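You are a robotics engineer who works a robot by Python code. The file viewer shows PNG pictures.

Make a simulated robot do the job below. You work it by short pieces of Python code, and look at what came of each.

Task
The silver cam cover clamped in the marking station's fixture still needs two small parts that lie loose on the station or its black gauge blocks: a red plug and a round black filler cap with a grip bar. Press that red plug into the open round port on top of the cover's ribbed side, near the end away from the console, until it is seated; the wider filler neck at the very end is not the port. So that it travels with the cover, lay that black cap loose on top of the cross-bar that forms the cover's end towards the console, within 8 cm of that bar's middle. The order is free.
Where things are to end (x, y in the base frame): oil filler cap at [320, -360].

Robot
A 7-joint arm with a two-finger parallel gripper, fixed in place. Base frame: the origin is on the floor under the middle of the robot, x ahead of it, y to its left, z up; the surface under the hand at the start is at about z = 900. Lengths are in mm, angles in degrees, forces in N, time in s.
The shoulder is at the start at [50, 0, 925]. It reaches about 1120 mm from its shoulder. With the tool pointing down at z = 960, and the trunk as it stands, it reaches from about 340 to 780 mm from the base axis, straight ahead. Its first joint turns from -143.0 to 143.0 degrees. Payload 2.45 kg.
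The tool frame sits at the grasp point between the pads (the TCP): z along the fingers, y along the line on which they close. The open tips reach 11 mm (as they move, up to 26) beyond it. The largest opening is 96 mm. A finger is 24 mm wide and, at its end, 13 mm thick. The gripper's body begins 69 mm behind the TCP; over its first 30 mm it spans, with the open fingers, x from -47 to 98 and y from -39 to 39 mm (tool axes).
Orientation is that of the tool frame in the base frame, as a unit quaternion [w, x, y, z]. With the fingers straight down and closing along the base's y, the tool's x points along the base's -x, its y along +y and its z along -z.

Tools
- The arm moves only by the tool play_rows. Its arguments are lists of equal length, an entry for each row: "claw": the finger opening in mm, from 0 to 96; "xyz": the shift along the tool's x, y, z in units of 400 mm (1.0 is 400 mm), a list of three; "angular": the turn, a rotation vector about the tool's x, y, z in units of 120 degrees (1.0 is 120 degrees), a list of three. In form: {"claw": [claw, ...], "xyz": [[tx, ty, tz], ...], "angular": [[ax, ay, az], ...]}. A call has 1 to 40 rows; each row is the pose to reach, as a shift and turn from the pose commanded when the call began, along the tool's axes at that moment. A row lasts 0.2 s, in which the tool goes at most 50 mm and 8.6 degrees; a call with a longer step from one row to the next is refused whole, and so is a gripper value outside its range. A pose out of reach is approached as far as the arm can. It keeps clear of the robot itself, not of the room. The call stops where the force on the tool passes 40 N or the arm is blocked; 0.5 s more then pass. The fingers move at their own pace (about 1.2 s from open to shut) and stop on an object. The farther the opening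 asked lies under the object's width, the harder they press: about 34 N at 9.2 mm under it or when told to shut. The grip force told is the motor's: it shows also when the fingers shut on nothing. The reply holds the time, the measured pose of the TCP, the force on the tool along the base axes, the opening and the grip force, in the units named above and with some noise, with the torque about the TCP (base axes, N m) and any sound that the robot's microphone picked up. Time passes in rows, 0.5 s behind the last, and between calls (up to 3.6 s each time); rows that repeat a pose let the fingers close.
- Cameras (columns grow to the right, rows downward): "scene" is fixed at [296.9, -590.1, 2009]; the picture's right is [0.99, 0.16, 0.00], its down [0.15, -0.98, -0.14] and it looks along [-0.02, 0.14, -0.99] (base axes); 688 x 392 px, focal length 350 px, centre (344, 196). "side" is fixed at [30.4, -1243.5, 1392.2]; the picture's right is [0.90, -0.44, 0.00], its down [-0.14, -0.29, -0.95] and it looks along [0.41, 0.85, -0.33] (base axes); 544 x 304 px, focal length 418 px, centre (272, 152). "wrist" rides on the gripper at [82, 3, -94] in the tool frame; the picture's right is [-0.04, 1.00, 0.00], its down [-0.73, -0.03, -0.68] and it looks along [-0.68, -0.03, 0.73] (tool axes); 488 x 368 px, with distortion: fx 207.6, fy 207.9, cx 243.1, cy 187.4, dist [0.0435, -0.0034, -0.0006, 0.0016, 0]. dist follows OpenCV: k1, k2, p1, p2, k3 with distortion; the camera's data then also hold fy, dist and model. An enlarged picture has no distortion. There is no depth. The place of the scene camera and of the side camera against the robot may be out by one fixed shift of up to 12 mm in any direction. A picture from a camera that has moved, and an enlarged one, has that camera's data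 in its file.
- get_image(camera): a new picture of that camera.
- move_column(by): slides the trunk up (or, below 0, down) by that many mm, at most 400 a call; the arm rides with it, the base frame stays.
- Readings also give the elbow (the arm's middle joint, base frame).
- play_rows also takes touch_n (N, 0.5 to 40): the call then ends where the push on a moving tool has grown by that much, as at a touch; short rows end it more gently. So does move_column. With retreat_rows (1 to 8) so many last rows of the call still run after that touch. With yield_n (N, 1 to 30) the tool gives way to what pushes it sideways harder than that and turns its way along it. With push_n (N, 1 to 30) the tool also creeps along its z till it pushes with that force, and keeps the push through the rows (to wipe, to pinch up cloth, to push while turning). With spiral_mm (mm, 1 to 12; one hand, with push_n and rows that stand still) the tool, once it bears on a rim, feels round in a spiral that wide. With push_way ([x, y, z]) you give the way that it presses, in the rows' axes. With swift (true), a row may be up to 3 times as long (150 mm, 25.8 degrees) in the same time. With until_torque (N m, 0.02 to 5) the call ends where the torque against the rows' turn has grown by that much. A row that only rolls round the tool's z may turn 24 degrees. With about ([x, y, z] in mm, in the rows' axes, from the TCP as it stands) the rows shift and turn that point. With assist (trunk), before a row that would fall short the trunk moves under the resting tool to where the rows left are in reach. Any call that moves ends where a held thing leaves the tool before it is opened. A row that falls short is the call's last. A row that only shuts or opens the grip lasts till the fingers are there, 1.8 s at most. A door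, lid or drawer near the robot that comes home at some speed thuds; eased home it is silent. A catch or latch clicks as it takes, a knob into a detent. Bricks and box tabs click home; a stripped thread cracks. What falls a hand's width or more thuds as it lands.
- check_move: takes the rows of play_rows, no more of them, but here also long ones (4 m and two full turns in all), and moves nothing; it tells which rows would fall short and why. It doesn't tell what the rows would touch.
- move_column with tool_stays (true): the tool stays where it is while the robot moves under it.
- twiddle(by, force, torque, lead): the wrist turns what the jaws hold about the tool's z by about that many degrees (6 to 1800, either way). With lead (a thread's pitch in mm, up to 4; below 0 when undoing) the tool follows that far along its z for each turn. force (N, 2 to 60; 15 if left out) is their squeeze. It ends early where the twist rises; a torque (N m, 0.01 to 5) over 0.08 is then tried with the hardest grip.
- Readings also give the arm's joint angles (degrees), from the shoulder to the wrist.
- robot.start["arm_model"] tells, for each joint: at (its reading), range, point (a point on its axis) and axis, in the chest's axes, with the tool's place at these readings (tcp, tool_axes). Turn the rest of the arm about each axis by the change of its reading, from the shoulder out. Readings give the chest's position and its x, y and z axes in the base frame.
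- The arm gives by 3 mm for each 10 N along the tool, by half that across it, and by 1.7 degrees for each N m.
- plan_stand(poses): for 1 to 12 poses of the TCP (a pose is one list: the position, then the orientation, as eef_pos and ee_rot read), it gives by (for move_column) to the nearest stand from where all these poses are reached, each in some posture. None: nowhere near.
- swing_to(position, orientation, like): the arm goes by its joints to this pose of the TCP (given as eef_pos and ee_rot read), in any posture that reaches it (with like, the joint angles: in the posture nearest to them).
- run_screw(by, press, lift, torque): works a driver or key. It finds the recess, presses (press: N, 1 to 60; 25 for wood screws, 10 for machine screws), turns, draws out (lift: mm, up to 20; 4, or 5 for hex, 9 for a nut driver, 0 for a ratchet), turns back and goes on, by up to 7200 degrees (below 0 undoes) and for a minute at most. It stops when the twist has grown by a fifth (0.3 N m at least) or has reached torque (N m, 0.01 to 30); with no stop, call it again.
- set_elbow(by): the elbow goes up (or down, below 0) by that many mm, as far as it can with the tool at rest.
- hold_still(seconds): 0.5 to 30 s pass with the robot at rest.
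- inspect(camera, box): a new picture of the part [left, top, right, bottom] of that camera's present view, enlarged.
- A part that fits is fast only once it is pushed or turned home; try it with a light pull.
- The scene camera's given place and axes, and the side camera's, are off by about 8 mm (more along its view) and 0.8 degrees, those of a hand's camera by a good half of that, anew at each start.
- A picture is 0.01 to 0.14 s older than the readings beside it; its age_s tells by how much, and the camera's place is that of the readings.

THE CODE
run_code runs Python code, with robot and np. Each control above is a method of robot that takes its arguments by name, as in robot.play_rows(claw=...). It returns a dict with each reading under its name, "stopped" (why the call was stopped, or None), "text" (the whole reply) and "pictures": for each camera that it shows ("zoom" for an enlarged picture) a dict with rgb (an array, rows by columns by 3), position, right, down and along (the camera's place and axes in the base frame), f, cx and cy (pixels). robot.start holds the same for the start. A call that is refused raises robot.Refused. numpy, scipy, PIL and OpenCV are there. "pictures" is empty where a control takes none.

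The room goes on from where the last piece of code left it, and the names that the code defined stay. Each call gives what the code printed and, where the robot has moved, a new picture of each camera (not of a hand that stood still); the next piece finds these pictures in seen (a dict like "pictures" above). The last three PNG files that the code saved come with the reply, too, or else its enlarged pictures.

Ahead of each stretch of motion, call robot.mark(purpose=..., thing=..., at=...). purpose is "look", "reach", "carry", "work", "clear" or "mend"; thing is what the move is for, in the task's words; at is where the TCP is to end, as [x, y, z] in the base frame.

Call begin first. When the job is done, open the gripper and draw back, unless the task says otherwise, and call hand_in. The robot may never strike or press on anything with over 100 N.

Request:
begin()

```text
The code runs in /workdir/runs/start0.
clock: 0.0
eef_pos: [432.9, -360.4, 1227.0]
ee_rot: [0.0, 0.0, 1.0, 0.0]
contact_force: [0.3, -0.8, 0.2]
wrist_torque: [-0.03, -0.01, 0.0]
opening: 96.0
grip_force: 0.0
joint angles: [41.9, 9.8, 0.8, 9.6, -1.4, 37.4, -43.2]
elbow: [266.7, -201.5, 1462.5]
trunk travel left (down, up): [-585.0, 55.0]
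chest position: [1.0, 0.6, 1009.0]
chest axes: [[1.0, 0.0002, 0.0], [-0.0002, 1.0, 0.0], [0.0, 0.0, 1.0]]
at 0 s; pictures: scene, wrist, side
```

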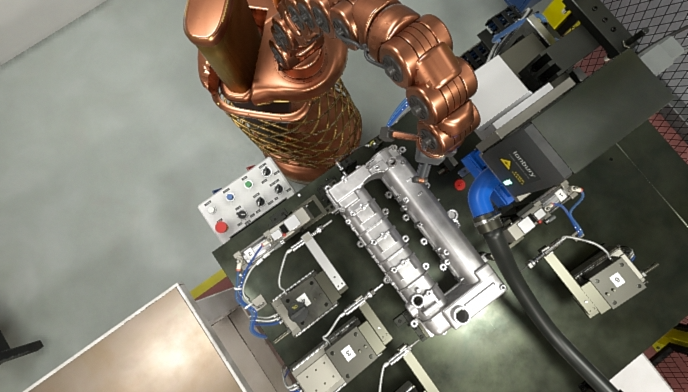

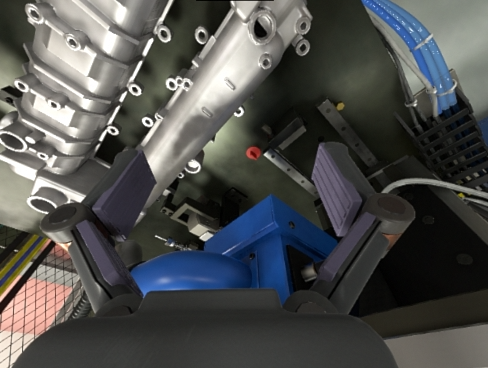

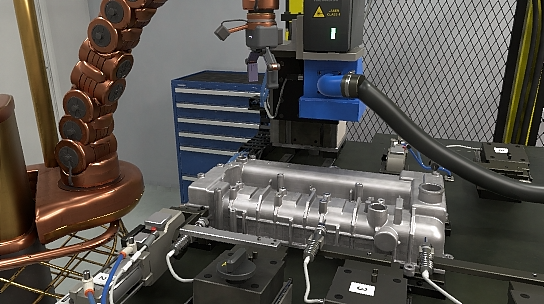

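```python
from PIL import Image
print(robot.start.keys())
print(robot.start['arm_model'])
for k,v in robot.start['pictures'].items():
    print(k,{a:b for a,b in v.items() if a!='rgb'})
def zoom(cam,box,name):
    r=robot.inspect(camera=cam,box=box)
    p=r['pictures']['zoom']
    Image.fromarray(p['rgb']).save(name)
    print(name,p['rgb'].shape,{a:b for a,b in p.items() if a!='rgb'})
    return p
z1=zoom('scene',[300,120,540,360],'z1.png')
z2=zoom('scene',[260,250,375,350],'z2.png')
z3=zoom('side',[180,210,310,304],'z3.png')
```

```text
dict_keys(['stopped', 'text', 'clock', 'eef_pos', 'ee_rot', 'contact_force', 'wrist_torque', 'opening', 'grip_force', 'joint angles', 'elbow', 'trunk travel left (down, up)', 'chest position', 'chest axes', 'pictures', 'arm_model'])
{'at': [41.9, 9.85, 0.76, 9.57, -1.44, 37.39, -43.24], 'range': [[-141.0, 141.0], [-24.0, 37.0], [-36.0, 36.0], [-17.0, 37.0], [-164.0, 164.0], [-39.0, 39.0], [-172.0, 172.0]], 'point': [[50.0, 0.0, -84.9], [76.4, -23.6, 134.4], [126.9, -70.2, 255.6], [263.5, -202.2, 453.0], [310.6, -246.4, 479.3], [432.2, -360.6, 429.0], [432.2, -360.6, 369.0]], 'axis': [[0.0, 0.0, -1.0], [2.0035, 2.233, -0.0001], [1.2952, -1.1621, -0.986], [2.7092, 2.9414, 0.0921], [0.6752, -0.6337, 0.3776], [2.0534, 2.1872, -0.0009], [-0.0001, -0.0003, -1.0]], 'slides': [False, False, False, False, False, False, False], 'tcp': [432.2, -360.6, 217.4], 'tool_axes': [[-1.0, -0.0009, 0.0001], [-0.0009, 1.0, -0.0003], [-0.0001, -0.0003, -1.0]]}
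scene {'position': array([ 296.9, -590.1, 2009. ]), 'right': array([0.9877, 0.1561, 0.    ]), 'down': array([ 0.1546, -0.9783, -0.138 ]), 'along': array([-0.0215,  0.1363, -0.9904]), 'f': 349.8, 'cx': 344.0, 'cy': 196.0, 'age_s': 0.04}
wrist {'position': array([ 350.3, -356.4, 1320.7]), 'right': array([ 3.810e-02,  9.992e-01, -2.000e-04]), 'down': array([ 0.7331, -0.0277,  0.6796]), 'along': array([ 0.6791, -0.0261, -0.7336]), 'f': 207.6, 'cx': 243.1, 'cy': 187.4, 'fy': 207.9, 'dist': array([ 0.0435, -0.0034, -0.0006,  0.0016,  0.    ]), 'model': 'radial', 'age_s': 0.045}
side {'position': array([   30.4, -1243.5,  1392.2]), 'right': array([ 0.8991, -0.4377,  0.    ]), 'down': array([-0.1426, -0.2928, -0.9455]), 'along': array([ 0.4139,  0.8501, -0.3257]), 'f': 417.6, 'cx': 272.0, 'cy': 152.0, 'age_s': 0.045}
z1.png (392, 688, 3) {'position': array([ 296.9, -590.1, 2009. ]), 'right': array([0.9877, 0.1561, 0.    ]), 'down': array([ 0.1546, -0.9783, -0.138 ]), 'along': array([-0.0215,  0.1363, -0.9904]), 'f': 571.3, 'cx': 219.9, 'cy': 124.1, 'age_s': 0.04}
z2.png (392, 688, 3) {'position': array([ 296.9, -590.1, 2009. ]), 'right': array([0.9877, 0.1561, 0.    ]), 'down': array([ 0.1546, -0.9783, -0.138 ]), 'along': array([-0.0215,  0.1363, -0.9904]), 'f': 1371.2, 'cx': 447.9, 'cy': -211.7, 'age_s': 0.04}
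z3.png (304, 544, 3) {'position': array([   30.4, -1243.5,  1392.2]), 'right': array([ 0.8991, -0.4377,  0.    ]), 'down': array([-0.1426, -0.2928, -0.9455]), 'along': array([ 0.4139,  0.8501, -0.3257]), 'f': 1350.6, 'cx': 359.3, 'cy': -187.6, 'age_s': 0.045}
at 0 s; pictures: z1.png, z2.png, z3.png
```

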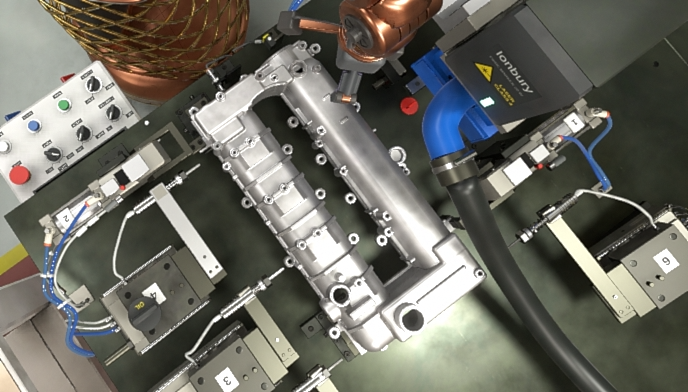

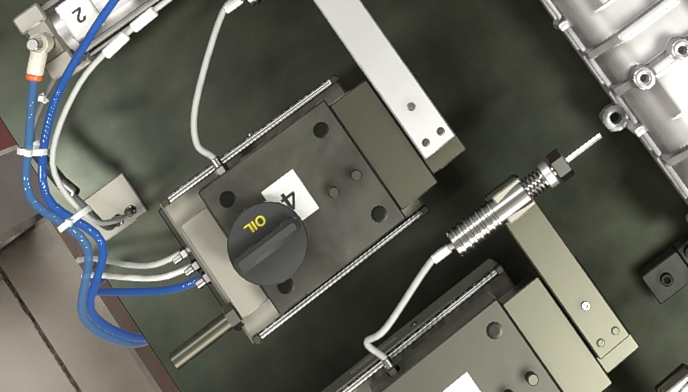

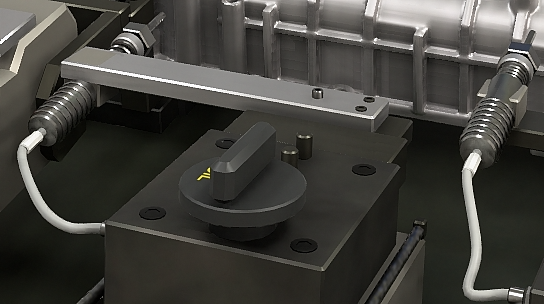

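```python
z4=zoom('scene',[430,168,490,202],'z4.png')
z5=zoom('wrist',[214,123,294,183],'z5.png')
z6=zoom('scene',[385,275,490,340],'z6.png')
```

```text
z4.png (392, 688, 3) {'position': array([ 296.9, -590.1, 2009. ]), 'right': array([0.9877, 0.1561, 0.    ]), 'down': array([ 0.1546, -0.9783, -0.138 ]), 'along': array([-0.0215,  0.1363, -0.9904]), 'f': 4011.0, 'cx': -986.1, 'cy': 322.1, 'age_s': 0.04}
z5.png (372, 488, 3) {'position': array([ 350.3, -356.4, 1320.7]), 'right': array([ 3.810e-02,  9.992e-01, -2.000e-04]), 'down': array([ 0.7331, -0.0277,  0.6796]), 'along': array([ 0.6791, -0.0261, -0.7336]), 'f': 1269.3, 'cx': 177.8, 'cy': 395.0, 'age_s': 0.045}
z6.png (392, 688, 3) {'position': array([ 296.9, -590.1, 2009. ]), 'right': array([0.9877, 0.1561, 0.    ]), 'down': array([ 0.1546, -0.9783, -0.138 ]), 'along': array([-0.0215,  0.1363, -0.9904]), 'f': 2109.6, 'cx': -219.9, 'cy': -476.4, 'age_s': 0.04}
at 0 s; pictures: z4.png, z5.png, z6.png
```

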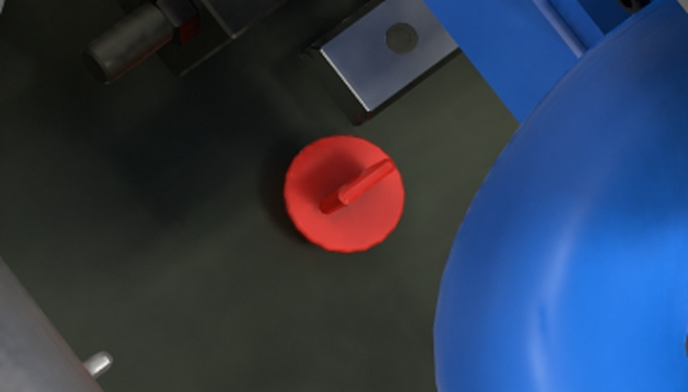

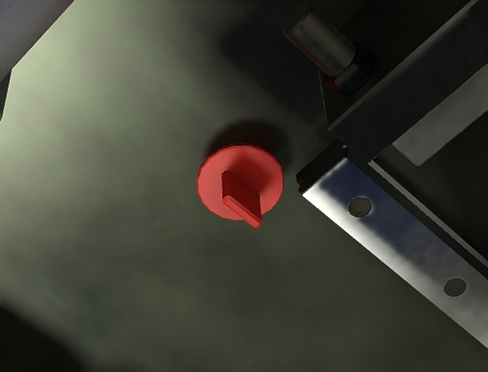

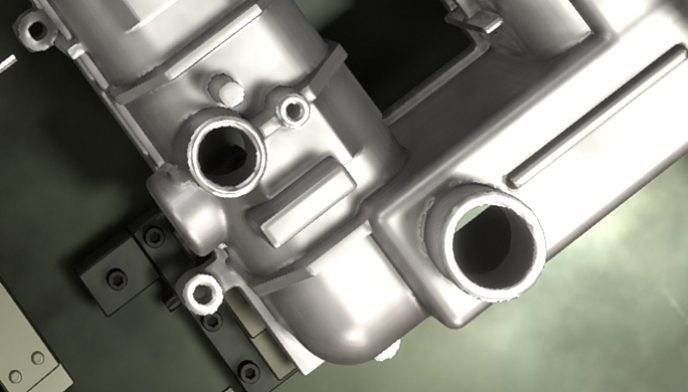

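```python
z7=zoom('side',[350,175,460,260],'z7.png')
z8=zoom('side',[175,140,295,230],'z8.png')
z9=zoom('scene',[315,135,425,215],'z9.png')
```

```text
z7.png (304, 544, 3) {'position': array([   30.4, -1243.5,  1392.2]), 'right': array([ 0.8991, -0.4377,  0.    ]), 'down': array([-0.1426, -0.2928, -0.9455]), 'along': array([ 0.4139,  0.8501, -0.3257]), 'f': 1493.6, 'cx': -203.7, 'cy': -82.3, 'age_s': 0.045}
z8.png (304, 544, 3) {'position': array([   30.4, -1243.5,  1392.2]), 'right': array([ 0.8991, -0.4377,  0.    ]), 'down': array([-0.1426, -0.2928, -0.9455]), 'along': array([ 0.4139,  0.8501, -0.3257]), 'f': 1410.6, 'cx': 397.0, 'cy': 40.5, 'age_s': 0.045}
z9.png (392, 688, 3) {'position': array([ 296.9, -590.1, 2009. ]), 'right': array([0.9877, 0.1561, 0.    ]), 'down': array([ 0.1546, -0.9783, -0.138 ]), 'along': array([-0.0215,  0.1363, -0.9904]), 'f': 1714.0, 'cx': 216.6, 'cy': 298.9, 'age_s': 0.04}
at 0 s; pictures: z7.png, z8.png, z9.png
```

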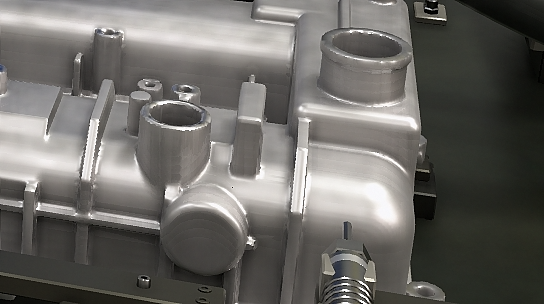

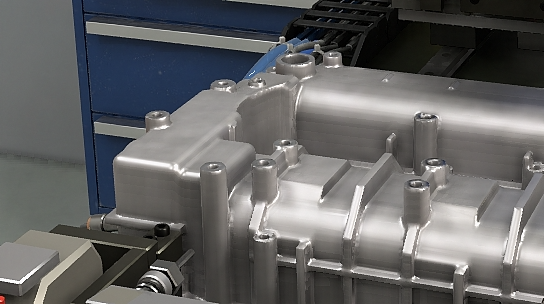

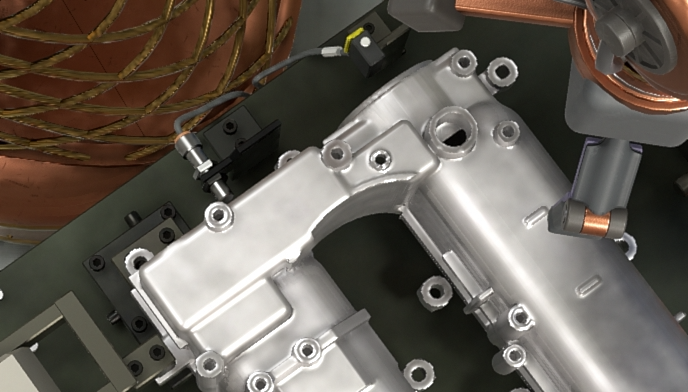

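```python
import cv2
from scipy.spatial.transform import Rotation as Rot
np.set_printoptions(precision=2,suppress=True)
def ray(p,u,v):
    fx=p['f']; fy=p.get('fy',fx)
    if 'dist' in p and p['dist'] is not None and np.any(np.array(p['dist'])!=0):
        K=np.array([[fx,0,p['cx']],[0,fy,p['cy']],[0,0,1.]])
        x,y=cv2.undistortPoints(np.array([[[u,v]]],float),K,np.array(p['dist'],float))[0,0]
    else:
        x=(u-p['cx'])/fx; y=(v-p['cy'])/fy
    d=np.array(p['along'])+x*np.array(p['right'])+y*np.array(p['down'])
    return np.array(p['position'],float),d/np.linalg.norm(d)
def tri(*obs):
    A=np.zeros((3,3));b=np.zeros(3);rs=[]
    for p,u,v in obs:
        o,d=ray(p,u,v);M=np.eye(3)-np.outer(d,d);A+=M;b+=M@o;rs.append((o,M))
    X=np.linalg.solve(A,b)
    return X,np.array([np.linalg.norm(M@(X-o)) for o,M in rs])
def atz(p,u,v,z):
    o,d=ray(p,u,v);return o+d*(z-o[2])/d[2]
def proj(p,X):
    d=np.array(X,float)-np.array(p['position'])
    x=d@p['right']/(d@p['along']);y=d@p['down']/(d@p['along'])
    if 'dist' in p and p['dist'] is not None:
        k1,k2,p1,p2,k3=p['dist'];r2=x*x+y*y;s=1+k1*r2+k2*r2*r2+k3*r2**3
        x,y=x*s+2*p1*x*y+p2*(r2+2*x*x),y*s+p1*(r2+2*y*y)+2*p2*x*y
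    return np.array([p['cx']+p['f']*x,p['cy']+p.get('fy',p['f'])*y])
print('port',tri((z6,226,155),(z7,176,114)))
print('neck',tri((z6,495,248),(z7,367,45)))
print('plug disc',tri((z4,344,193),(z5,241,182)))
print('plug fin top',tri((z4,367,180),(z5,243,211)))
print('cap disc',tri((z2,268,243),(z3,243,183)))
print('cap bar top',tri((z2,266,248),(z3,245,146)))
print('boss1',tri((z9,218,215),(z8,157,116)))
print('boss2',tri((z9,209,365),(z8,213,167)))
print('boss3',tri((z9,260,384),(z8,264,164)))
print('boss4',tri((z9,307,350),(z8,286,144)))
print('boss5',tri((z9,337,154),(z8,223,84)))
print('boss6',tri((z9,380,160),(z8,255,82)))
print('port2',tri((z9,452,131),(z8,296,60)))
for P in [(320,-360,1000),(320,-360,1020)]:
    print(proj(z9,P),proj(z8,P))
```

```text
port (array([ 513.26, -704.26, 1045.53]), array([2.03, 2.03]))
neck (array([ 626.15, -721.1 , 1069.5 ]), array([2.81, 2.81]))
plug disc (array([ 640.28, -340.45,  881.7 ]), array([1.53, 1.53]))
plug fin top (array([ 639.81, -340.47,  902.95]), array([1.46, 1.46]))
cap disc (array([ 203.06, -781.07, 1056.47]), array([2.22, 2.22]))
cap bar top (array([ 204.27, -780.92, 1074.2 ]), array([1.96, 1.96]))
boss1 (array([ 266.27, -408.66, 1045.91]), array([3.11, 3.11]))
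boss2 (array([ 274.85, -494.13, 1042.43]), array([2.87, 2.87]))
boss3 (array([ 305.2 , -500.13, 1040.94]), array([2.74, 2.74]))
boss4 (array([ 328.73, -476.83, 1040.79]), array([2.62, 2.62]))
boss5 (array([ 328.12, -361.74, 1042.02]), array([3.38, 3.38]))
boss6 (array([ 352.83, -360.45, 1039.05]), array([3.89, 3.89]))
port2 (array([ 392.18, -338.07, 1042.19]), array([2.91, 2.91]))
[314.32 161.98] [218.56 140.56]
[316.24 154.61] [217.39 114.33]
at 0 s; pictures: none, as the robot has not moved
```

```python
za=zoom('side',[230,20,400,170],'za.png')
zb=zoom('scene',[420,110,580,240],'zb.png')
zc=zoom('wrist',[160,80,420,320],'zc.png')
```

```text
za.png (304, 544, 3) {'position': array([   30.4, -1243.5,  1392.2]), 'right': array([ 0.9 , -0.44,  0.  ]), 'down': array([-0.14, -0.29, -0.95]), 'along': array([ 0.41,  0.85, -0.33]), 'f': 846.4, 'cx': 184.9, 'cy': 267.5, 'age_s': 0.045}
zb.png (392, 688, 3) {'position': array([ 296.9, -590.1, 2009. ]), 'right': array([0.99, 0.16, 0.  ]), 'down': array([ 0.15, -0.98, -0.14]), 'along': array([-0.02,  0.14, -0.99]), 'f': 1054.8, 'cx': -126.4, 'cy': 259.3, 'age_s': 0.04}
zc.png (372, 488, 3) {'position': array([ 350.3, -356.4, 1320.7]), 'right': array([ 0.04,  1.  , -0.  ]), 'down': array([ 0.73, -0.03,  0.68]), 'along': array([ 0.68, -0.03, -0.73]), 'f': 327.9, 'cx': 173.8, 'cy': 166.8, 'age_s': 0.045}
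at 0 s; pictures: za.png, zb.png, zc.png
```

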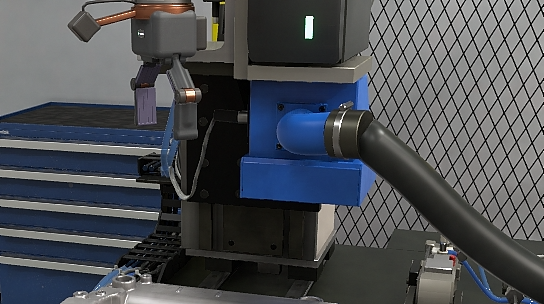

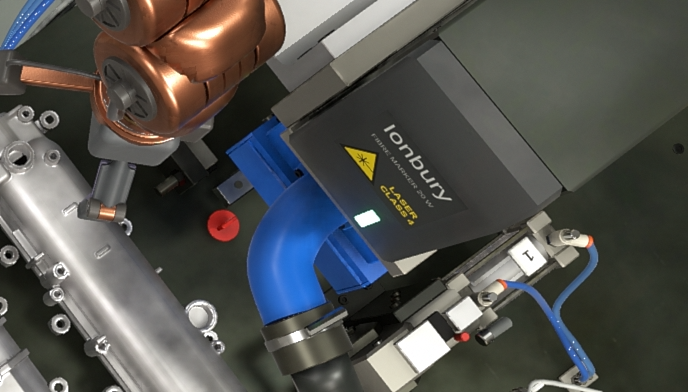

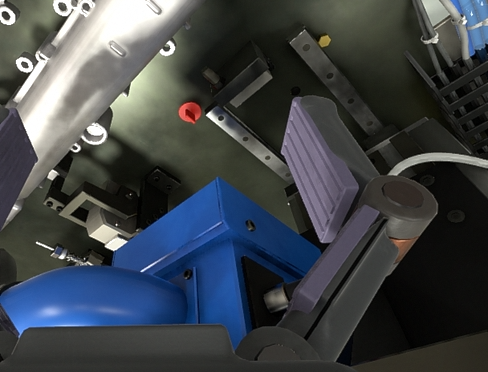

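```python
print('hood LF bottom',tri((za,241,197),(zb,226,152),(zc,218,178)))
print('hood LF lip',tri((za,241,158),(zb,243,140),(zc,226,224)))
print('hood RF bottom',tri((za,360,205),(zb,336,292),(zc,113,253)))
print('green led',tri((za,309,26),(zb,367,218)))
print('elbow end (clamp centre)',tri((za,345,133),(zb,303,335)))
print('elbow root',tri((za,300,130),(zb,322,203)))
print('laser box LF bottom',tri((za,248,62),(zb,288,134)))
print('laser box RF bottom',tri((za,343,62),(zb,388,264)))
print('rail end',tri((z4,345,80),(z5,326,176)), 'rail hole',tri((z4,401,38),(z5,360,207)))
print('stopper',tri((z4,100,65),(z5,297,22)))
print('cover ribs',tri((z9,537,216),(zc,153,6)),tri((z9,588,286),(zc,117,48)))
print('side boss',tri((zb,200,314),(zc,94,133)))
```

```text
hood LF bottom (array([ 558.26, -326.27, 1120.68]), array([3.54, 5.25, 5.89]))
hood LF lip (array([ 556.69, -326.98, 1171.04]), array([4.11, 5.58, 5.78]))
hood RF bottom (array([ 663.85, -434.58, 1124.46]), array([2.69, 3.05, 4.21]))
green led (array([ 589.2 , -420.39, 1339.85]), array([3.11, 3.11]))
elbow end (clamp centre) (array([ 598.71, -487.16, 1229.62]), array([3.75, 3.75]))
elbow root (array([ 608.65, -382.89, 1215.79]), array([3.33, 3.33]))
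laser box LF bottom (array([ 547.96, -358.99, 1296.88]), array([3.81, 3.81]))
laser box RF bottom (array([ 623.78, -440.01, 1300.7 ]), array([2.76, 2.76]))
rail end (array([ 637.33, -306.97,  882.6 ]), array([0.37, 0.37])) rail hole (array([ 651.08, -292.82,  885.19]), array([0.2, 0.2]))
stopper (array([ 561.61, -320.25,  902.02]), array([2.56, 2.56]))
cover ribs (array([ 449.78, -376.19, 1006.23]), array([6.34, 6.34])) (array([ 485.12, -413.91, 1009.24]), array([5.85, 5.85]))
side boss (array([ 587.45, -458.47, 1005.36]), array([4.37, 4.37]))
at 0 s; pictures: none, as the robot has not moved
```

```python
zd=zoom('wrist',[270,20,488,260],'zd.png')
ze=zoom('side',[205,0,305,100],'ze.png')
zf=zoom('scene',[370,0,610,150],'zf.png')
```

```text
zd.png (372, 488, 3) {'position': array([ 350.3, -356.4, 1320.7]), 'right': array([ 0.04,  1.  , -0.  ]), 'down': array([ 0.73, -0.03,  0.68]), 'along': array([ 0.68, -0.03, -0.73]), 'f': 329.3, 'cx': 111.6, 'cy': 257.9, 'age_s': 0.045}
ze.png (304, 544, 3) {'position': array([   30.4, -1243.5,  1392.2]), 'right': array([ 0.9 , -0.44,  0.  ]), 'down': array([-0.14, -0.29, -0.95]), 'along': array([ 0.41,  0.85, -0.33]), 'f': 1269.6, 'cx': 323.7, 'cy': 462.1, 'age_s': 0.045}
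zf.png (392, 688, 3) {'position': array([ 296.9, -590.1, 2009. ]), 'right': array([0.99, 0.16, 0.  ]), 'down': array([ 0.15, -0.98, -0.14]), 'along': array([-0.02,  0.14, -0.99]), 'f': 914.1, 'cx': -37.5, 'cy': 512.2, 'age_s': 0.04}
at 0 s; pictures: zd.png, ze.png, zf.png
```

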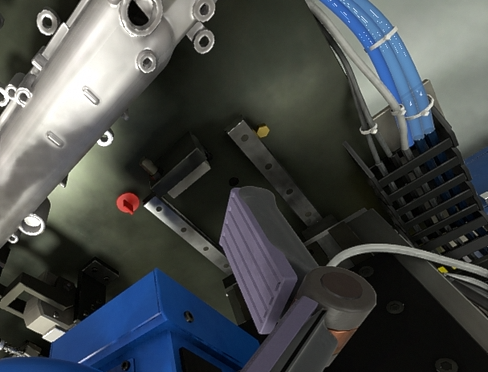

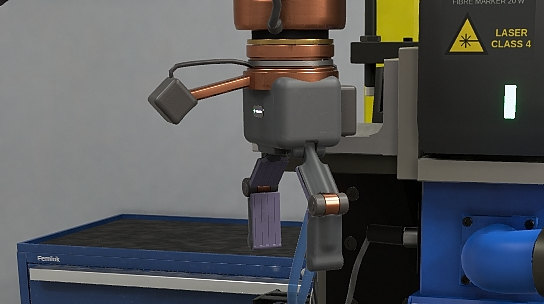

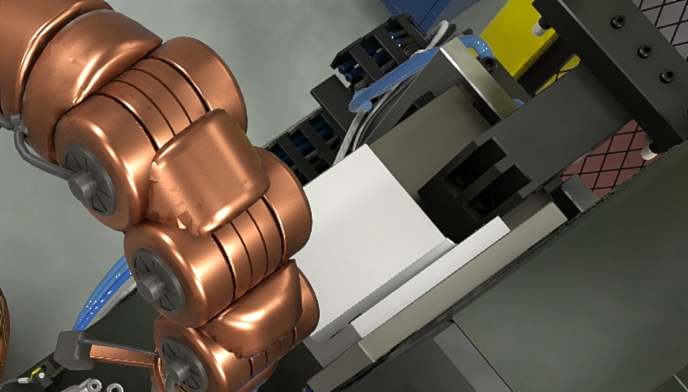

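```python
zg=zoom('wrist',[130,0,330,190],'zg.png')
zh=zoom('side',[235,70,375,185],'zh.png')
zi=zoom('scene',[390,140,510,260],'zi.png')
```

```text
zg.png (372, 488, 3) {'position': array([ 350.3, -356.4, 1320.7]), 'right': array([ 0.04,  1.  , -0.  ]), 'down': array([ 0.73, -0.03,  0.68]), 'along': array([ 0.68, -0.03, -0.73]), 'f': 421.1, 'cx': 270.1, 'cy': 367.1, 'age_s': 0.045}
zh.png (304, 544, 3) {'position': array([   30.4, -1243.5,  1392.2]), 'right': array([ 0.9 , -0.44,  0.  ]), 'down': array([-0.14, -0.29, -0.95]), 'along': array([ 0.41,  0.85, -0.33]), 'f': 1104.0, 'cx': 184.8, 'cy': 216.8, 'age_s': 0.045}
zi.png (392, 688, 3) {'position': array([ 296.9, -590.1, 2009. ]), 'right': array([0.99, 0.16, 0.  ]), 'down': array([ 0.15, -0.98, -0.14]), 'along': array([-0.02,  0.14, -0.99]), 'f': 1142.7, 'cx': -2.3, 'cy': 182.9, 'age_s': 0.04}
at 0 s; pictures: zg.png, zh.png, zi.png
```

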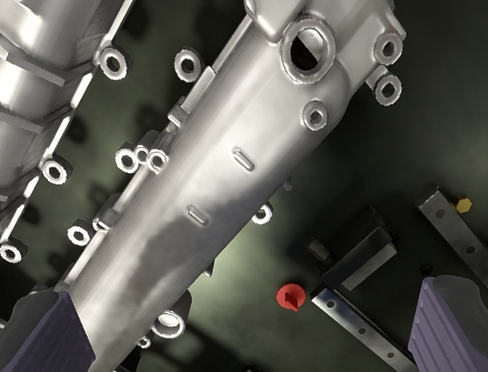

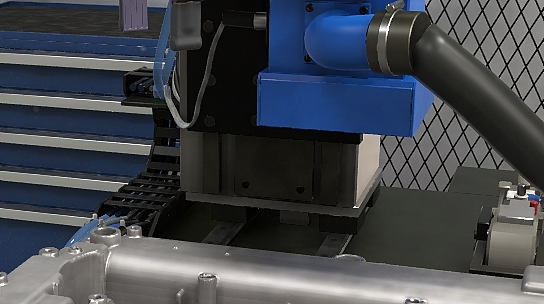

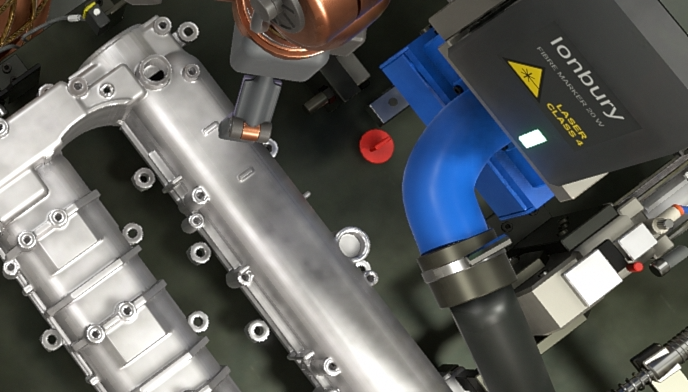

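```python
from scipy.optimize import least_squares
def Rq(q): return Rot.from_quat([q[1],q[2],q[3],q[0]]).as_matrix()
def qR(R):
    q=Rot.from_matrix(R).as_quat();return [q[3],q[0],q[1],q[2]]
def camname(p):
    o=np.array(p['position'])
    if np.linalg.norm(o-[296.9,-590.1,2009])<1: return 'scene'
    if np.linalg.norm(o-[30.4,-1243.5,1392.2])<1: return 'side'
    return 'wrist'
CAL={'scene':np.zeros(6),'side':np.zeros(6),'wrist':np.zeros(6)}
def cor(p,cal=None):
    c=(cal or CAL)[camname(p)]
    R=np.array([p['right'],p['down'],p['along']]).T
    U,_,Vt=np.linalg.svd(R);R=U@Vt
    R2=R@Rot.from_rotvec(np.radians(c[3:])).as_matrix()
    q=dict(p);q['position']=np.array(p['position'])+R@c[:3]
    q['right'],q['down'],q['along']=R2.T
    return q
def T(*obs): return tri(*[(cor(p),u,v) for p,u,v in obs])
PTS={
'port':[(z6,226,155),(z7,176,114)],
'neck':[(z6,495,248),(z7,367,45)],
'plugdisc':[(z4,344,193),(z5,241,182)],
'fin':[(z4,367,180),(z5,243,211)],
'capdisc':[(z2,268,243),(z3,243,183)],
'b1':[(z9,218,215),(z8,157,116)],
'b2':[(z9,209,365),(z8,213,167)],
'b3':[(z9,260,384),(z8,264,164)],
'b4':[(z9,307,350),(z8,286,144)],
'b5':[(z9,337,154),(z8,223,84)],
'port2':[(z9,452,131),(z8,296,60),(zg,307,50)],
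'b7':[(z9,507,131),(z8,333,54),(zg,316,116)],
'railhole':[(z4,401,38),(z5,360,207)],
'hoodLF':[(za,241,197),(zb,226,152),(zc,218,178)],
'blk1':[(z2,379,214),(z3,363,170)],
'blk2':[(z2,227,199),(z3,152,213)],
'blk3':[(z2,411,106),(z3,318,91)],
}
KNOWN=[]
def bundle(PTS,KNOWN=[],verbose=True):
    names=list(PTS)
    X0=np.concatenate([T(*PTS[n])[0] for n in names])
    sig={'scene':np.array([7,7,10,.5,.5,.5]),'side':np.array([7,7,10,.5,.5,.5]),'wrist':np.array([2.5,2.5,3.5,.3,.3,.3])}
    def res(x):
        cal={'scene':x[:6],'side':x[6:12],'wrist':x[12:18]}
        r=[cal[k]/sig[k] for k in cal];cache={}
        def one(p,u,v,X,s=0.6):
            if id(p) not in cache: cache[id(p)]=cor(p,cal)
            q=cache[id(p)];dep=(X-q['position'])@q['along']
            return (proj(q,X)-[u,v])*dep/q['f']/s
        for i,n in enumerate(names):
            X=x[18+3*i:21+3*i]
            for p,u,v in PTS[n]: r.append(one(p,u,v,X))
        for X,p,u,v,s in KNOWN: r.append(one(p,u,v,np.array(X),s))
        return np.concatenate(r)
    s=least_squares(res,np.concatenate([CAL['scene'],CAL['side'],CAL['wrist'],X0]),loss='soft_l1',f_scale=2)
    CAL.update({'scene':s.x[:6],'side':s.x[6:12],'wrist':s.x[12:18]})
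    C=np.linalg.inv(s.jac.T@s.jac);sd=np.sqrt(np.diag(C))
    if verbose:
        print(CAL)
        for i,n in enumerate(names): print(n,s.x[18+3*i:21+3*i],'sd',sd[18+3*i:21+3*i],'res',T(*PTS[n])[1])
    return {n:s.x[18+3*i:21+3*i] for i,n in enumerate(names)}
W=bundle(PTS)
# rail direction
a=atz(cor(z5),360,207,W['railhole'][2]);b=atz(cor(z5),455,287,W['railhole'][2]);print('rail dir',np.degrees(np.arctan2(*(b-a)[1::-1])),np.linalg.norm(b-a))
a=atz(cor(z5),226,198,W['fin'][2]);b=atz(cor(z5),261,225,W['fin'][2]);print('fin dir',np.degrees(np.arctan2(*(b-a)[1::-1])),np.linalg.norm(b-a))
zj=zoom('wrist',[236,139,272,166],'zj.png')
zk=zoom('wrist',[255,85,365,185],'zk.png')
zl=zoom('side',[240,45,320,130],'zl.png')
```

```text
{'scene': array([-7.46,  1.82,  2.46,  0.24, -0.31, -0.47]), 'side': array([-2.4 ,  0.38,  0.25, -0.04, -0.28, -0.06]), 'wrist': array([ 0.24,  0.95,  1.09,  0.03, -0.22,  0.02])}
port [ 503.54 -702.49 1045.79] sd [3.62 3.77 4.32] res [0.41 0.41]
neck [ 616.1  -718.53 1069.33] sd [4.18 3.97 4.41] res [0.34 0.34]
plugdisc [ 613.02 -344.83  922.94] sd [4.97 3.5  7.17] res [0.16 0.16]
fin [ 613.05 -344.66  941.69] sd [4.87 3.44 6.76] res [0.06 0.06]
capdisc [ 195.38 -781.11 1057.7 ] sd [3.46 4.2  4.36] res [0.09 0.09]
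b1 [ 255.75 -409.67 1046.92] sd [3.12 2.84 4.46] res [0.17 0.17]
b2 [ 264.86 -494.82 1043.45] sd [3.1  2.88 4.35] res [0.11 0.11]
b3 [ 295.11 -500.59 1041.87] sd [3.08 2.88 4.32] res [0.01 0.01]
b4 [ 318.4  -477.2  1041.64] sd [3.08 2.84 4.32] res [0.17 0.17]
b5 [ 317.04 -362.43 1042.82] sd [3.13 2.9  4.5 ] res [0.34 0.34]
port2 [ 380.69 -338.52 1042.86] sd [3.18 2.88 4.5 ] res [0.23 0.14 0.12]
b7 [ 412.21 -332.69 1040.69] sd [3.27 2.93 4.54] res [0.23 0.35 0.13]
railhole [ 621.16 -301.18  929.82] sd [5.13 3.73 7.28] res [0.04 0.04]
hoodLF [ 547.35 -327.45 1124.49] sd [3.82 2.94 4.06] res [0.08 0.15 0.14]
blk1 [ 264.37 -755.22 1028.34] sd [3.33 4.04 4.41] res [0.23 0.23]
blk2 [ 160.86 -760.74 1040.37] sd [3.55 4.13 4.47] res [0.04 0.04]
blk3 [ 274.32 -680.03 1027.52] sd [3.23 3.6  4.37] res [0.28 0.28]
rail dir 45.1313559085395 54.97733291504631
fin dir 45.79829720180894 17.399942534497914
zj.png (372, 488, 3) {'position': array([ 350.3, -356.4, 1320.7]), 'right': array([ 0.04,  1.  , -0.  ]), 'down': array([ 0.73, -0.03,  0.68]), 'along': array([ 0.68, -0.03, -0.73]), 'f': 2816.6, 'cx': 96.2, 'cy': 657.7, 'age_s': 0.045}
zk.png (372, 488, 3) {'position': array([ 350.3, -356.4, 1320.7]), 'right': array([ 0.04,  1.  , -0.  ]), 'down': array([ 0.73, -0.03,  0.68]), 'along': array([ 0.68, -0.03, -0.73]), 'f': 782.7, 'cx': -4.3, 'cy': 381.2, 'age_s': 0.045}
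zl.png (304, 544, 3) {'position': array([   30.4, -1243.5,  1392.2]), 'right': array([ 0.9 , -0.44,  0.  ]), 'down': array([-0.14, -0.29, -0.95]), 'along': array([ 0.41,  0.85, -0.33]), 'f': 1493.6, 'cx': 243.4, 'cy': 382.7, 'age_s': 0.045}
at 0 s; pictures: zj.png, zk.png, zl.png
```

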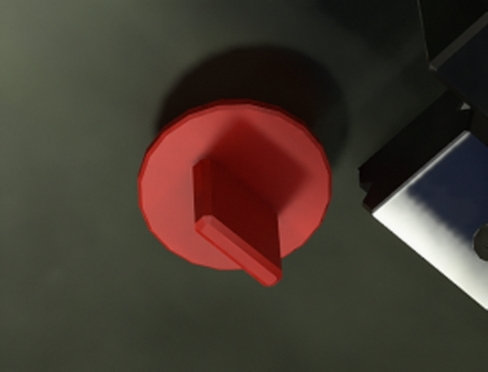

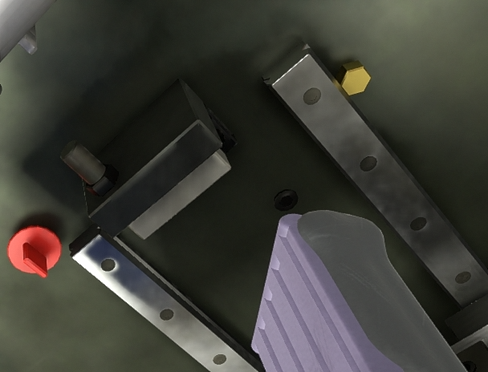

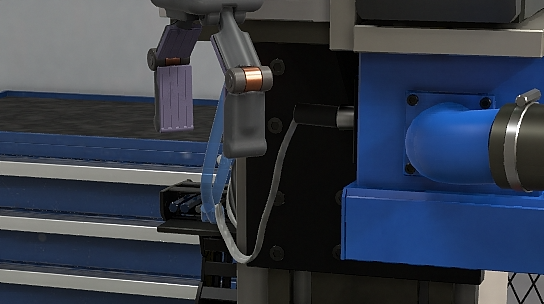

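```python
U=np.array([1,-1,0])/2**.5;Wv=np.array([1,1,0])/2**.5;Z=np.array([0,0,1.])
S=np.array([U,Wv,Z])
def st(X): return S@np.array(X)
def bs(u,w,z): return S.T@np.array([u,w,z])
for n in W: print(n,st(W[n]))
for a,b in [((321,130),(225,143)),((379,214),(363,170)),((227,199),(152,213)),((285,286),(303,245))]:
    X,r=T((z2,*a),(z3,*b));print(st(X),r)
zm=zoom('scene',[425,148,485,195],'zm.png')
zn=zoom('scene',[284,300,326,324],'zn.png')
zo=zoom('side',[203,245,269,287],'zo.png')
```

```text
port [ 852.79 -140.68 1045.79]
neck [ 943.73  -72.42 1069.33]
plugdisc [677.3  189.64 922.94]
fin [677.2  189.78 941.69]
capdisc [ 690.48 -414.17 1057.7 ]
b1 [ 470.53 -108.84 1046.92]
b2 [ 537.18 -162.6  1043.45]
b3 [ 562.65 -145.29 1041.87]
b4 [ 562.57 -112.29 1041.64]
b5 [ 480.46  -32.1  1042.82]
port2 [ 508.56   29.81 1042.86]
b7 [ 526.72   56.23 1040.69]
railhole [652.19 226.26 929.82]
hoodLF [ 618.58  155.5  1124.49]
blk1 [ 720.96 -347.08 1028.34]
blk2 [ 651.67 -424.18 1040.37]
blk3 [ 674.83 -286.88 1027.52]
[ 650.99 -347.6  1028.34] [0.56 0.56]
[ 720.96 -347.08 1028.34] [0.23 0.23]
[ 651.67 -424.19 1040.36] [0.04 0.04]
[ 721.42 -424.13 1041.24] [0.11 0.11]
zm.png (392, 688, 3) {'position': array([ 296.9, -590.1, 2009. ]), 'right': array([0.99, 0.16, 0.  ]), 'down': array([ 0.15, -0.98, -0.14]), 'along': array([-0.02,  0.14, -0.99]), 'f': 2917.5, 'cx': -581.8, 'cy': 400.3, 'age_s': 0.04}
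zn.png (392, 688, 3) {'position': array([ 296.9, -590.1, 2009. ]), 'right': array([0.99, 0.16, 0.  ]), 'down': array([ 0.15, -0.98, -0.14]), 'along': array([-0.02,  0.14, -0.99]), 'f': 5596.8, 'cx': 968.0, 'cy': -1660.0, 'age_s': 0.04}
zo.png (304, 544, 3) {'position': array([   30.4, -1243.5,  1392.2]), 'right': array([ 0.9 , -0.44,  0.  ]), 'down': array([-0.14, -0.29, -0.95]), 'along': array([ 0.41,  0.85, -0.33]), 'f': 3022.7, 'cx': 532.6, 'cy': -673.1, 'age_s': 0.045}
at 0 s; pictures: zm.png, zn.png, zo.png
```

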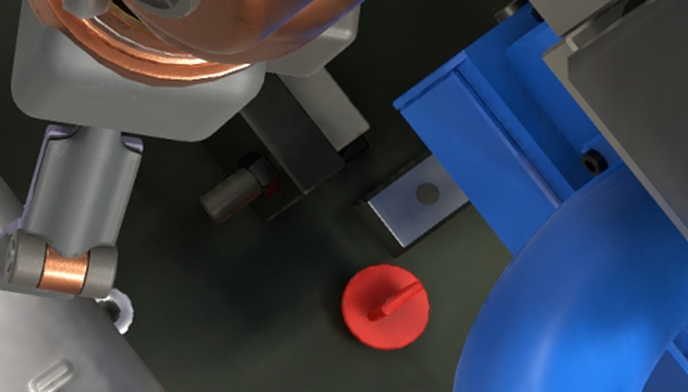

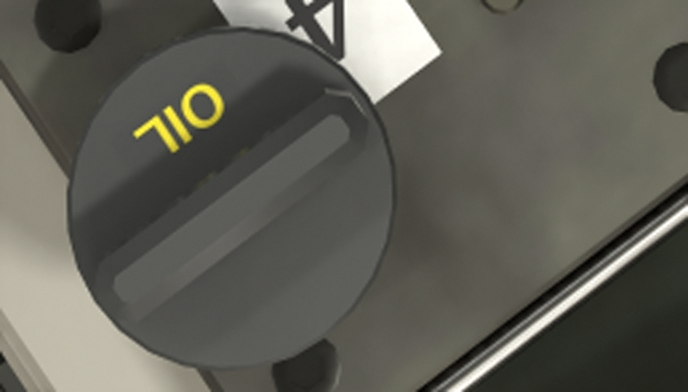

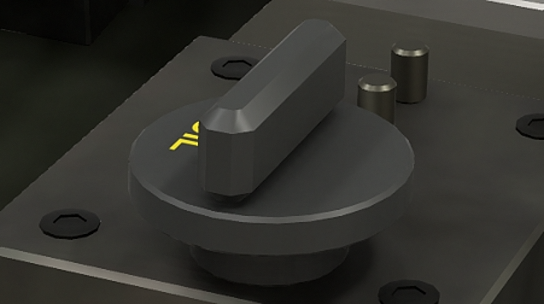

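```python
def show(n,*obs):
    X,r=T(*obs);print(n,X,'st',st(X),r);return X
A=show('bar near',(zn,116,292),(zo,228,109));B=show('bar far',(zn,346,123),(zo,323,20))
d=st(B-A);print(d,np.degrees(np.arctan2(d[2],d[1])),np.degrees(np.arctan2(d[0],d[1])))
show('stop top front +u',(zm,305,194),(zk,89,216))
show('stop top back +u',(zm,346,162),(zk,109,237))
show('stop base back +u',(zm,369,127),(zk,144,239))
show('stop bumper end',(zm,210,210),(zk,68,150))
show('rail end corner1',(zm,366,202),(zk,100,236))
show('rail end corner2',(zm,402,248),(zk,74,256))
for z in (940,950,960):
  print(z,[st(atz(cor(zk),*p,z)) for p in [(89,216),(109,237),(199,120),(221,146)]])
print('rail2',[st(atz(cor(zk),*p,930)) for p in [(272,85),(309,53),(312,96),(460,305)]])
show('connector',(zl,345,118),(zc,275,298))
print('cable low ray');
for w in (200,250,300,350):
    o,dd=ray(cor(zl),243,260);o=st(o);dd=st(dd);X=o+dd*(w-o[1])/dd[1];print(X,proj(cor(zd),bs(*X)),proj(cor(zc),bs(*X)))
zp=zoom('scene',[322,158,392,208],'zp.png')
zq=zoom('side',[180,150,260,200],'zq.png')
zr=zoom('wrist',[360,130,488,300],'zr.png')
```

```text
bar near [ 182.07 -794.43 1079.86] st [ 690.48 -433.   1079.86] [0.21 0.21]
bar far [ 212.8  -763.98 1072.91] st [ 690.69 -389.74 1072.91] [0.04 0.04]
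[ 0.21 43.26 -6.95] -9.126819312975947 0.2725659890565343
stop top front +u [ 567.19 -317.49  962.79] st [625.56 176.56 962.79] [0.07 0.07]
stop top back +u [ 578.88 -305.55  966.33] st [625.39 193.27 966.33] [1.34 1.34]
stop base back +u [ 590.93 -285.04  949.54] st [619.4  216.29 949.54] [0.02 0.02]
stop bumper end [ 535.39 -327.62  953.28] st [610.24 146.92 953.28] [1.01 1.01]
rail end corner1 [ 598.52 -308.03  932.35] st [641.03 205.41 932.35] [0.83 0.83]
rail end corner2 [ 615.6  -321.97  926.52] st [662.97 207.63 926.52] [0.69 0.69]
940 [array([633.51, 188.09, 940.  ]), array([635.04, 206.37, 940.  ]), array([558.1 , 188.13, 940.  ]), array([559.  , 207.81, 940.  ])]
950 [array([630.01, 183.06, 950.  ]), array([631.51, 200.86, 950.  ]), array([556.59, 183.1 , 950.  ]), array([557.47, 202.26, 950.  ])]
960 [array([626.52, 178.04, 960.  ]), array([627.98, 195.36, 960.  ]), array([555.07, 178.08, 960.  ]), array([555.93, 196.72, 960.  ])]
rail2 [array([523.42, 205.32, 930.  ]), array([502.1 , 205.12, 930.  ]), array([512.89, 225.04, 930.  ]), array([523.28, 409.1 , 930.  ])]
connector [ 563.38 -298.7  1220.65] st [ 609.58  187.16 1220.65] [0.33 0.33]
cable low ray
[ 526.74  200.   1104.75] [276.24 219.12] [337.74 128.19]
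[ 509.18  250.   1091.19] [318.05 229.52] [379.37 138.54]
[ 491.62  300.   1077.64] [353.43 238.31] [414.6  147.29]
[ 474.06  350.   1064.08] [383.75 245.84] [444.79 154.79]
zp.png (392, 688, 3) {'position': array([ 296.9, -590.1, 2009. ]), 'right': array([0.99, 0.16, 0.  ]), 'down': array([ 0.15, -0.98, -0.14]), 'along': array([-0.02,  0.14, -0.99]), 'f': 2742.4, 'cx': 242.1, 'cy': 297.9, 'age_s': 0.04}
zq.png (304, 544, 3) {'position': array([   30.4, -1243.5,  1392.2]), 'right': array([ 0.9 , -0.44,  0.  ]), 'down': array([-0.14, -0.29, -0.95]), 'along': array([ 0.41,  0.85, -0.33]), 'f': 2539.1, 'cx': 588.2, 'cy': 12.2, 'age_s': 0.045}
zr.png (372, 488, 3) {'position': array([ 350.3, -356.4, 1320.7]), 'right': array([ 0.04,  1.  , -0.  ]), 'down': array([ 0.73, -0.03,  0.68]), 'along': array([ 0.68, -0.03, -0.73]), 'f': 465.7, 'cx': -44.2, 'cy': 126.1, 'age_s': 0.045}
at 0 s; pictures: zp.png, zq.png, zr.png
```

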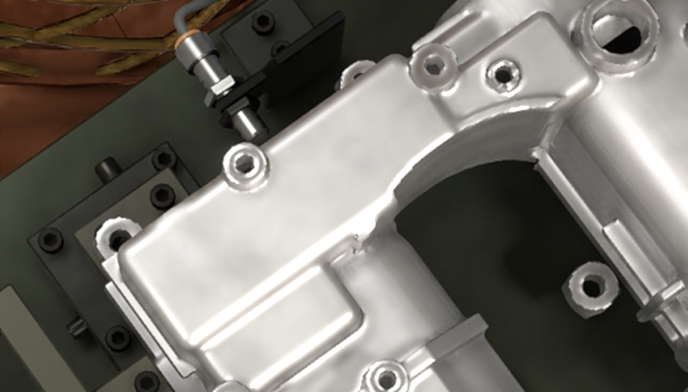

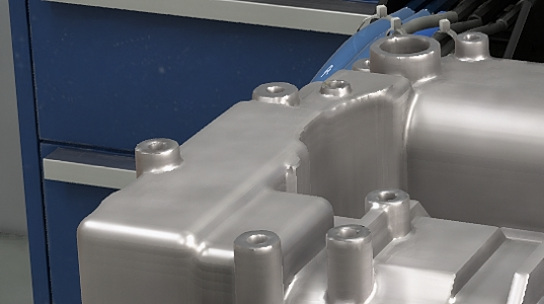

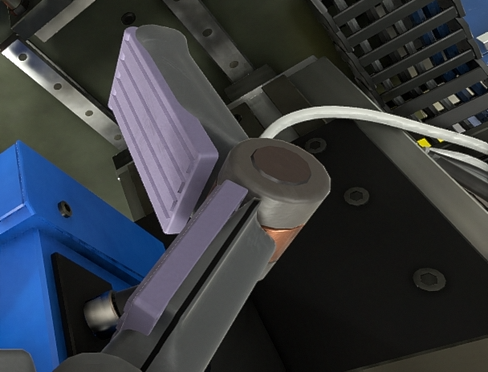

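```python
def dens(P,n=30):
    P=np.array(P,float);return np.concatenate([np.linspace(P[i],P[i+1],n,endpoint=False) for i in range(len(P)-1)]+[P[-1:]])
cl=dens([(297,120),(283,150),(272,195),(260,235),(250,257),(240,259),(228,240),(220,215)])
czl=cor(zl);czr=cor(zr)
for p in [(263,137),(275,125),(290,118),(330,111),(380,120),(430,137),(486,158)]:
    rs=[tri((czr,*p),(czl,*c)) for c in cl];e=np.array([r[1][0] for r in rs])
    idx=[i for i in range(len(e)) if e[i]<=e[max(i-1,0)] and e[i]<=e[min(i+1,len(e)-1)]]
    print(p,[(cl[i].round(),st(rs[i][0]).round(),e[i].round(1)) for i in idx])
show('scr1',(zl,276,253),(zr,315,145));show('scr2',(zl,276,199),(zr,357,196));show('scr3',(zl,275,125),(zr,429,279))
show('conn base',(zl,353,118),(zr,92,315))
for w in (180,190,200):
  for p in [(297,120),(283,150),(272,195),(260,235)]:
    o,dd=ray(czl,*p);o=st(o);dd=st(dd);print(w,p,o+dd*(w-o[1])/dd[1])
show('step corner',(zp,192,343),(zq,188,236))
show('step corner2',(zp,357,318),(zq,329,202))
show('bar corner',(zp,128,256),(zq,84,222))
show('mark',(zp,357,238),(zq,291,167))
for p in [(128,256),(192,340),(392,62),(447,130),(385,200),(245,163),(330,170),(320,185),(310,205)]:
    print(p,st(atz(cor(zp),*p,1036)),atz(cor(zp),*p,1036))
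print(st([320,-360,0]))
```

```text
(263, 137) [(array([263., 226.]), array([ 520.,  268., 1116.]), np.float64(0.2)), (array([220., 215.]), array([ 509.,  222., 1141.]), np.float64(10.9))]
(275, 125) [(array([258., 239.]), array([ 511.,  282., 1102.]), np.float64(0.1)), (array([220., 215.]), array([ 504.,  228., 1137.]), np.float64(7.2))]
(290, 118) [(array([254., 247.]), array([ 502.,  299., 1090.]), np.float64(0.0)), (array([220., 215.]), array([ 498.,  237., 1133.]), np.float64(4.6))]
(330, 111) [(array([246., 258.]), array([ 480.,  340., 1069.]), np.float64(0.1)), (array([220., 215.]), array([ 484.,  265., 1124.]), np.float64(0.4))]
(380, 120) [(array([243., 258.]), array([ 456.,  401., 1052.]), np.float64(0.1)), (array([222., 221.]), array([ 465.,  322., 1105.]), np.float64(0.0))]
(430, 137) [(array([247., 258.]), array([ 429.,  490., 1029.]), np.float64(0.1)), (array([220., 215.]), array([ 446.,  371., 1098.]), np.float64(0.9))]
(486, 158) [(array([252., 253.]), array([ 393.,  609., 1003.]), np.float64(0.1)), (array([220., 215.]), array([ 417.,  455., 1080.]), np.float64(3.6))]
scr1 [ 612.9   -94.15 1069.15] st [ 499.96  366.82 1069.15] [0.96 0.96]
scr2 [ 613.48  -92.5  1117.55] st [ 499.2   368.39 1117.55] [1.17 1.17]
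scr3 [ 611.01  -92.76 1181.79] st [ 497.64  366.46 1181.79] [0.09 0.09]
conn base [ 568.27 -301.26 1220.16] st [ 614.85  188.8  1220.16] [0.24 0.24]
180 (297, 120) [ 575.38  180.   1218.2 ]
180 (283, 150) [ 564.9   180.   1195.73]
180 (272, 195) [ 556.61  180.   1161.72]
180 (260, 235) [ 547.31  180.   1130.62]
190 (297, 120) [ 572.27  190.   1216.53]
190 (283, 150) [ 561.68  190.   1193.84]
190 (272, 195) [ 553.32  190.   1159.5 ]
190 (260, 235) [ 543.92  190.   1128.11]
200 (297, 120) [ 569.16  200.   1214.86]
200 (283, 150) [ 558.47  200.   1191.95]
200 (272, 195) [ 550.02  200.   1157.29]
200 (260, 235) [ 540.54  200.   1125.59]
step corner [ 247.44 -475.22 1040.35] st [ 511.   -161.06 1040.35] [0.61 0.61]
step corner2 [ 304.3  -456.11 1034.77] st [ 537.69 -107.34 1034.77] [0.17 0.17]
bar corner [ 219.33 -448.01 1040.07] st [ 471.88 -161.7  1040.07] [0.95 0.95]
mark [ 299.86 -428.21 1038.54] st [ 514.82  -90.76 1038.54] [0.04 0.04]
(128, 256) [ 472.09 -161.02 1036.  ] [ 219.96 -447.68 1036.  ]
(192, 340) [ 510.16 -159.92 1036.  ] [ 247.66 -473.82 1036.  ]
(392, 62) [ 469.55  -42.35 1036.  ] [ 302.07 -361.96 1036.  ]
(447, 130) [ 501.37  -40.95 1036.  ] [ 325.57 -383.48 1036.  ]
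(385, 200) [ 509.13  -74.17 1036.  ] [ 307.56 -412.45 1036.  ]
(245, 163) [ 468.88 -107.22 1036.  ] [ 255.73 -407.36 1036.  ]
(330, 170) [ 488.75  -83.83 1036.  ] [ 286.32 -404.87 1036.  ]
(320, 185) [ 491.11  -89.96 1036.  ] [ 283.65 -410.88 1036.  ]
(310, 205) [ 494.94  -97.15 1036.  ] [ 281.28 -418.67 1036.  ]
[480.83 -28.28   0.  ]
at 0 s; pictures: none, as the robot has not moved
```

```python
def line_wz(p,u,v):
    o,d=ray(cor(p),u,v);o=st(o);d=st(d);return o,d
for nm,p,u,v in [('wr',zg,275,184),('wr',zg,225,245),('sc',zi,290,182),('sc',zi,320,226),('side',zh,260,249)]:
    o,d=line_wz(p,u,v)
    print(nm,[(o+d*(z-o[2])/d[2]).round() for z in (1040,1020,1000,980)])
show('rib1',(z9,537,216),(zg,244,160));show('rib2',(z9,588,286),(zg,198,214));show('lug',(zi,268,148),(zg,260,212));show('pin',(zi,309,193),(zg,208,273));show('sboss',(zi,351,243),(zg,169,322))
show('b8',(z9,501,72),(zg,388,89));show('b9',(z9,463,62),(zg,388,47))
def Rx(a): return Rot.from_euler('x',a,degrees=True).as_matrix()
def Ry(a): return Rot.from_euler('y',a,degrees=True).as_matrix()
def Rz(a): return Rot.from_euler('z',a,degrees=True).as_matrix()
def fk(q,cz=1009.):
    p=np.array([50.7,0.3,cz-0.5]);R=Rz(-q[0]);H=[];L=69.85
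    for i in range(3): H.append((p,R[:,1]));R=R@Ry(q[1]);p=p+L*R[:,2]
    for i in range(2): H.append((p,R[:,0]));R=R@Rx(q[2]);p=p+L*R[:,2]
    for i in range(4): H.append((p,R[:,1]));R=R@Ry(q[3]);p=p+L*R[:,2]
    R=R@Rz(q[4]);p=p+61.5*R[:,2]
    for i in range(3):
        H.append((p,R[:,1]));R=R@Ry(q[5]);p=p+(L if i<2 else 211.6)*R[:,2]
    R=R@Rz(q[6])
    return p,R,H
p,R,H=fk(robot.start['arm_model']['at']);print(p,R,H[8][0])
```

```text
wr [array([ 571.,   65., 1040.]), array([ 576.,   70., 1020.]), array([ 581.,   75., 1000.]), array([586.,  80., 980.])]
wr [array([ 626.,   68., 1040.]), array([ 635.,   73., 1020.]), array([ 644.,   78., 1000.]), array([653.,  83., 980.])]
sc [array([ 653.,   67., 1040.]), array([ 654.,   72., 1020.]), array([ 654.,   78., 1000.]), array([655.,  84., 980.])]
sc [array([ 698.,   64., 1040.]), array([ 699.,   70., 1020.]), array([ 701.,   76., 1000.]), array([702.,  81., 980.])]
side [array([ 654.,   41., 1040.]), array([ 641.,   93., 1020.]), array([ 627.,  144., 1000.]), array([613., 195., 980.])]
rib1 [ 437.21 -377.24 1031.7 ] st [ 575.9   42.4 1031.7] [0.18 0.18]
rib2 [ 472.06 -412.67 1029.79] st [ 625.6    41.99 1029.79] [0.25 0.25]
lug [ 502.59 -371.79  957.83] st [618.28  92.49 957.83] [0.77 0.77]
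pin [ 533.43 -416.27 1006.07] st [ 671.54   82.84 1006.07] [1.15 1.15]
sboss [ 571.97 -455.49 1020.13] st [ 726.52   82.37 1020.13] [0.27 0.27]
b8 [ 411.93 -277.52  972.76] st [487.51  95.04 972.76] [0.31 0.31]
b9 [ 381.79 -294.36 1035.08] st [ 478.11   61.82 1035.08] [0.19 0.19]
[ 433.41 -360.89 1226.41] [[-1. -0. -0.]
 [-0.  1.  0.]
 [ 0.  0. -1.]] [ 264.74 -202.47 1462.34]
at 0 s; pictures: none, as the robot has not moved
```

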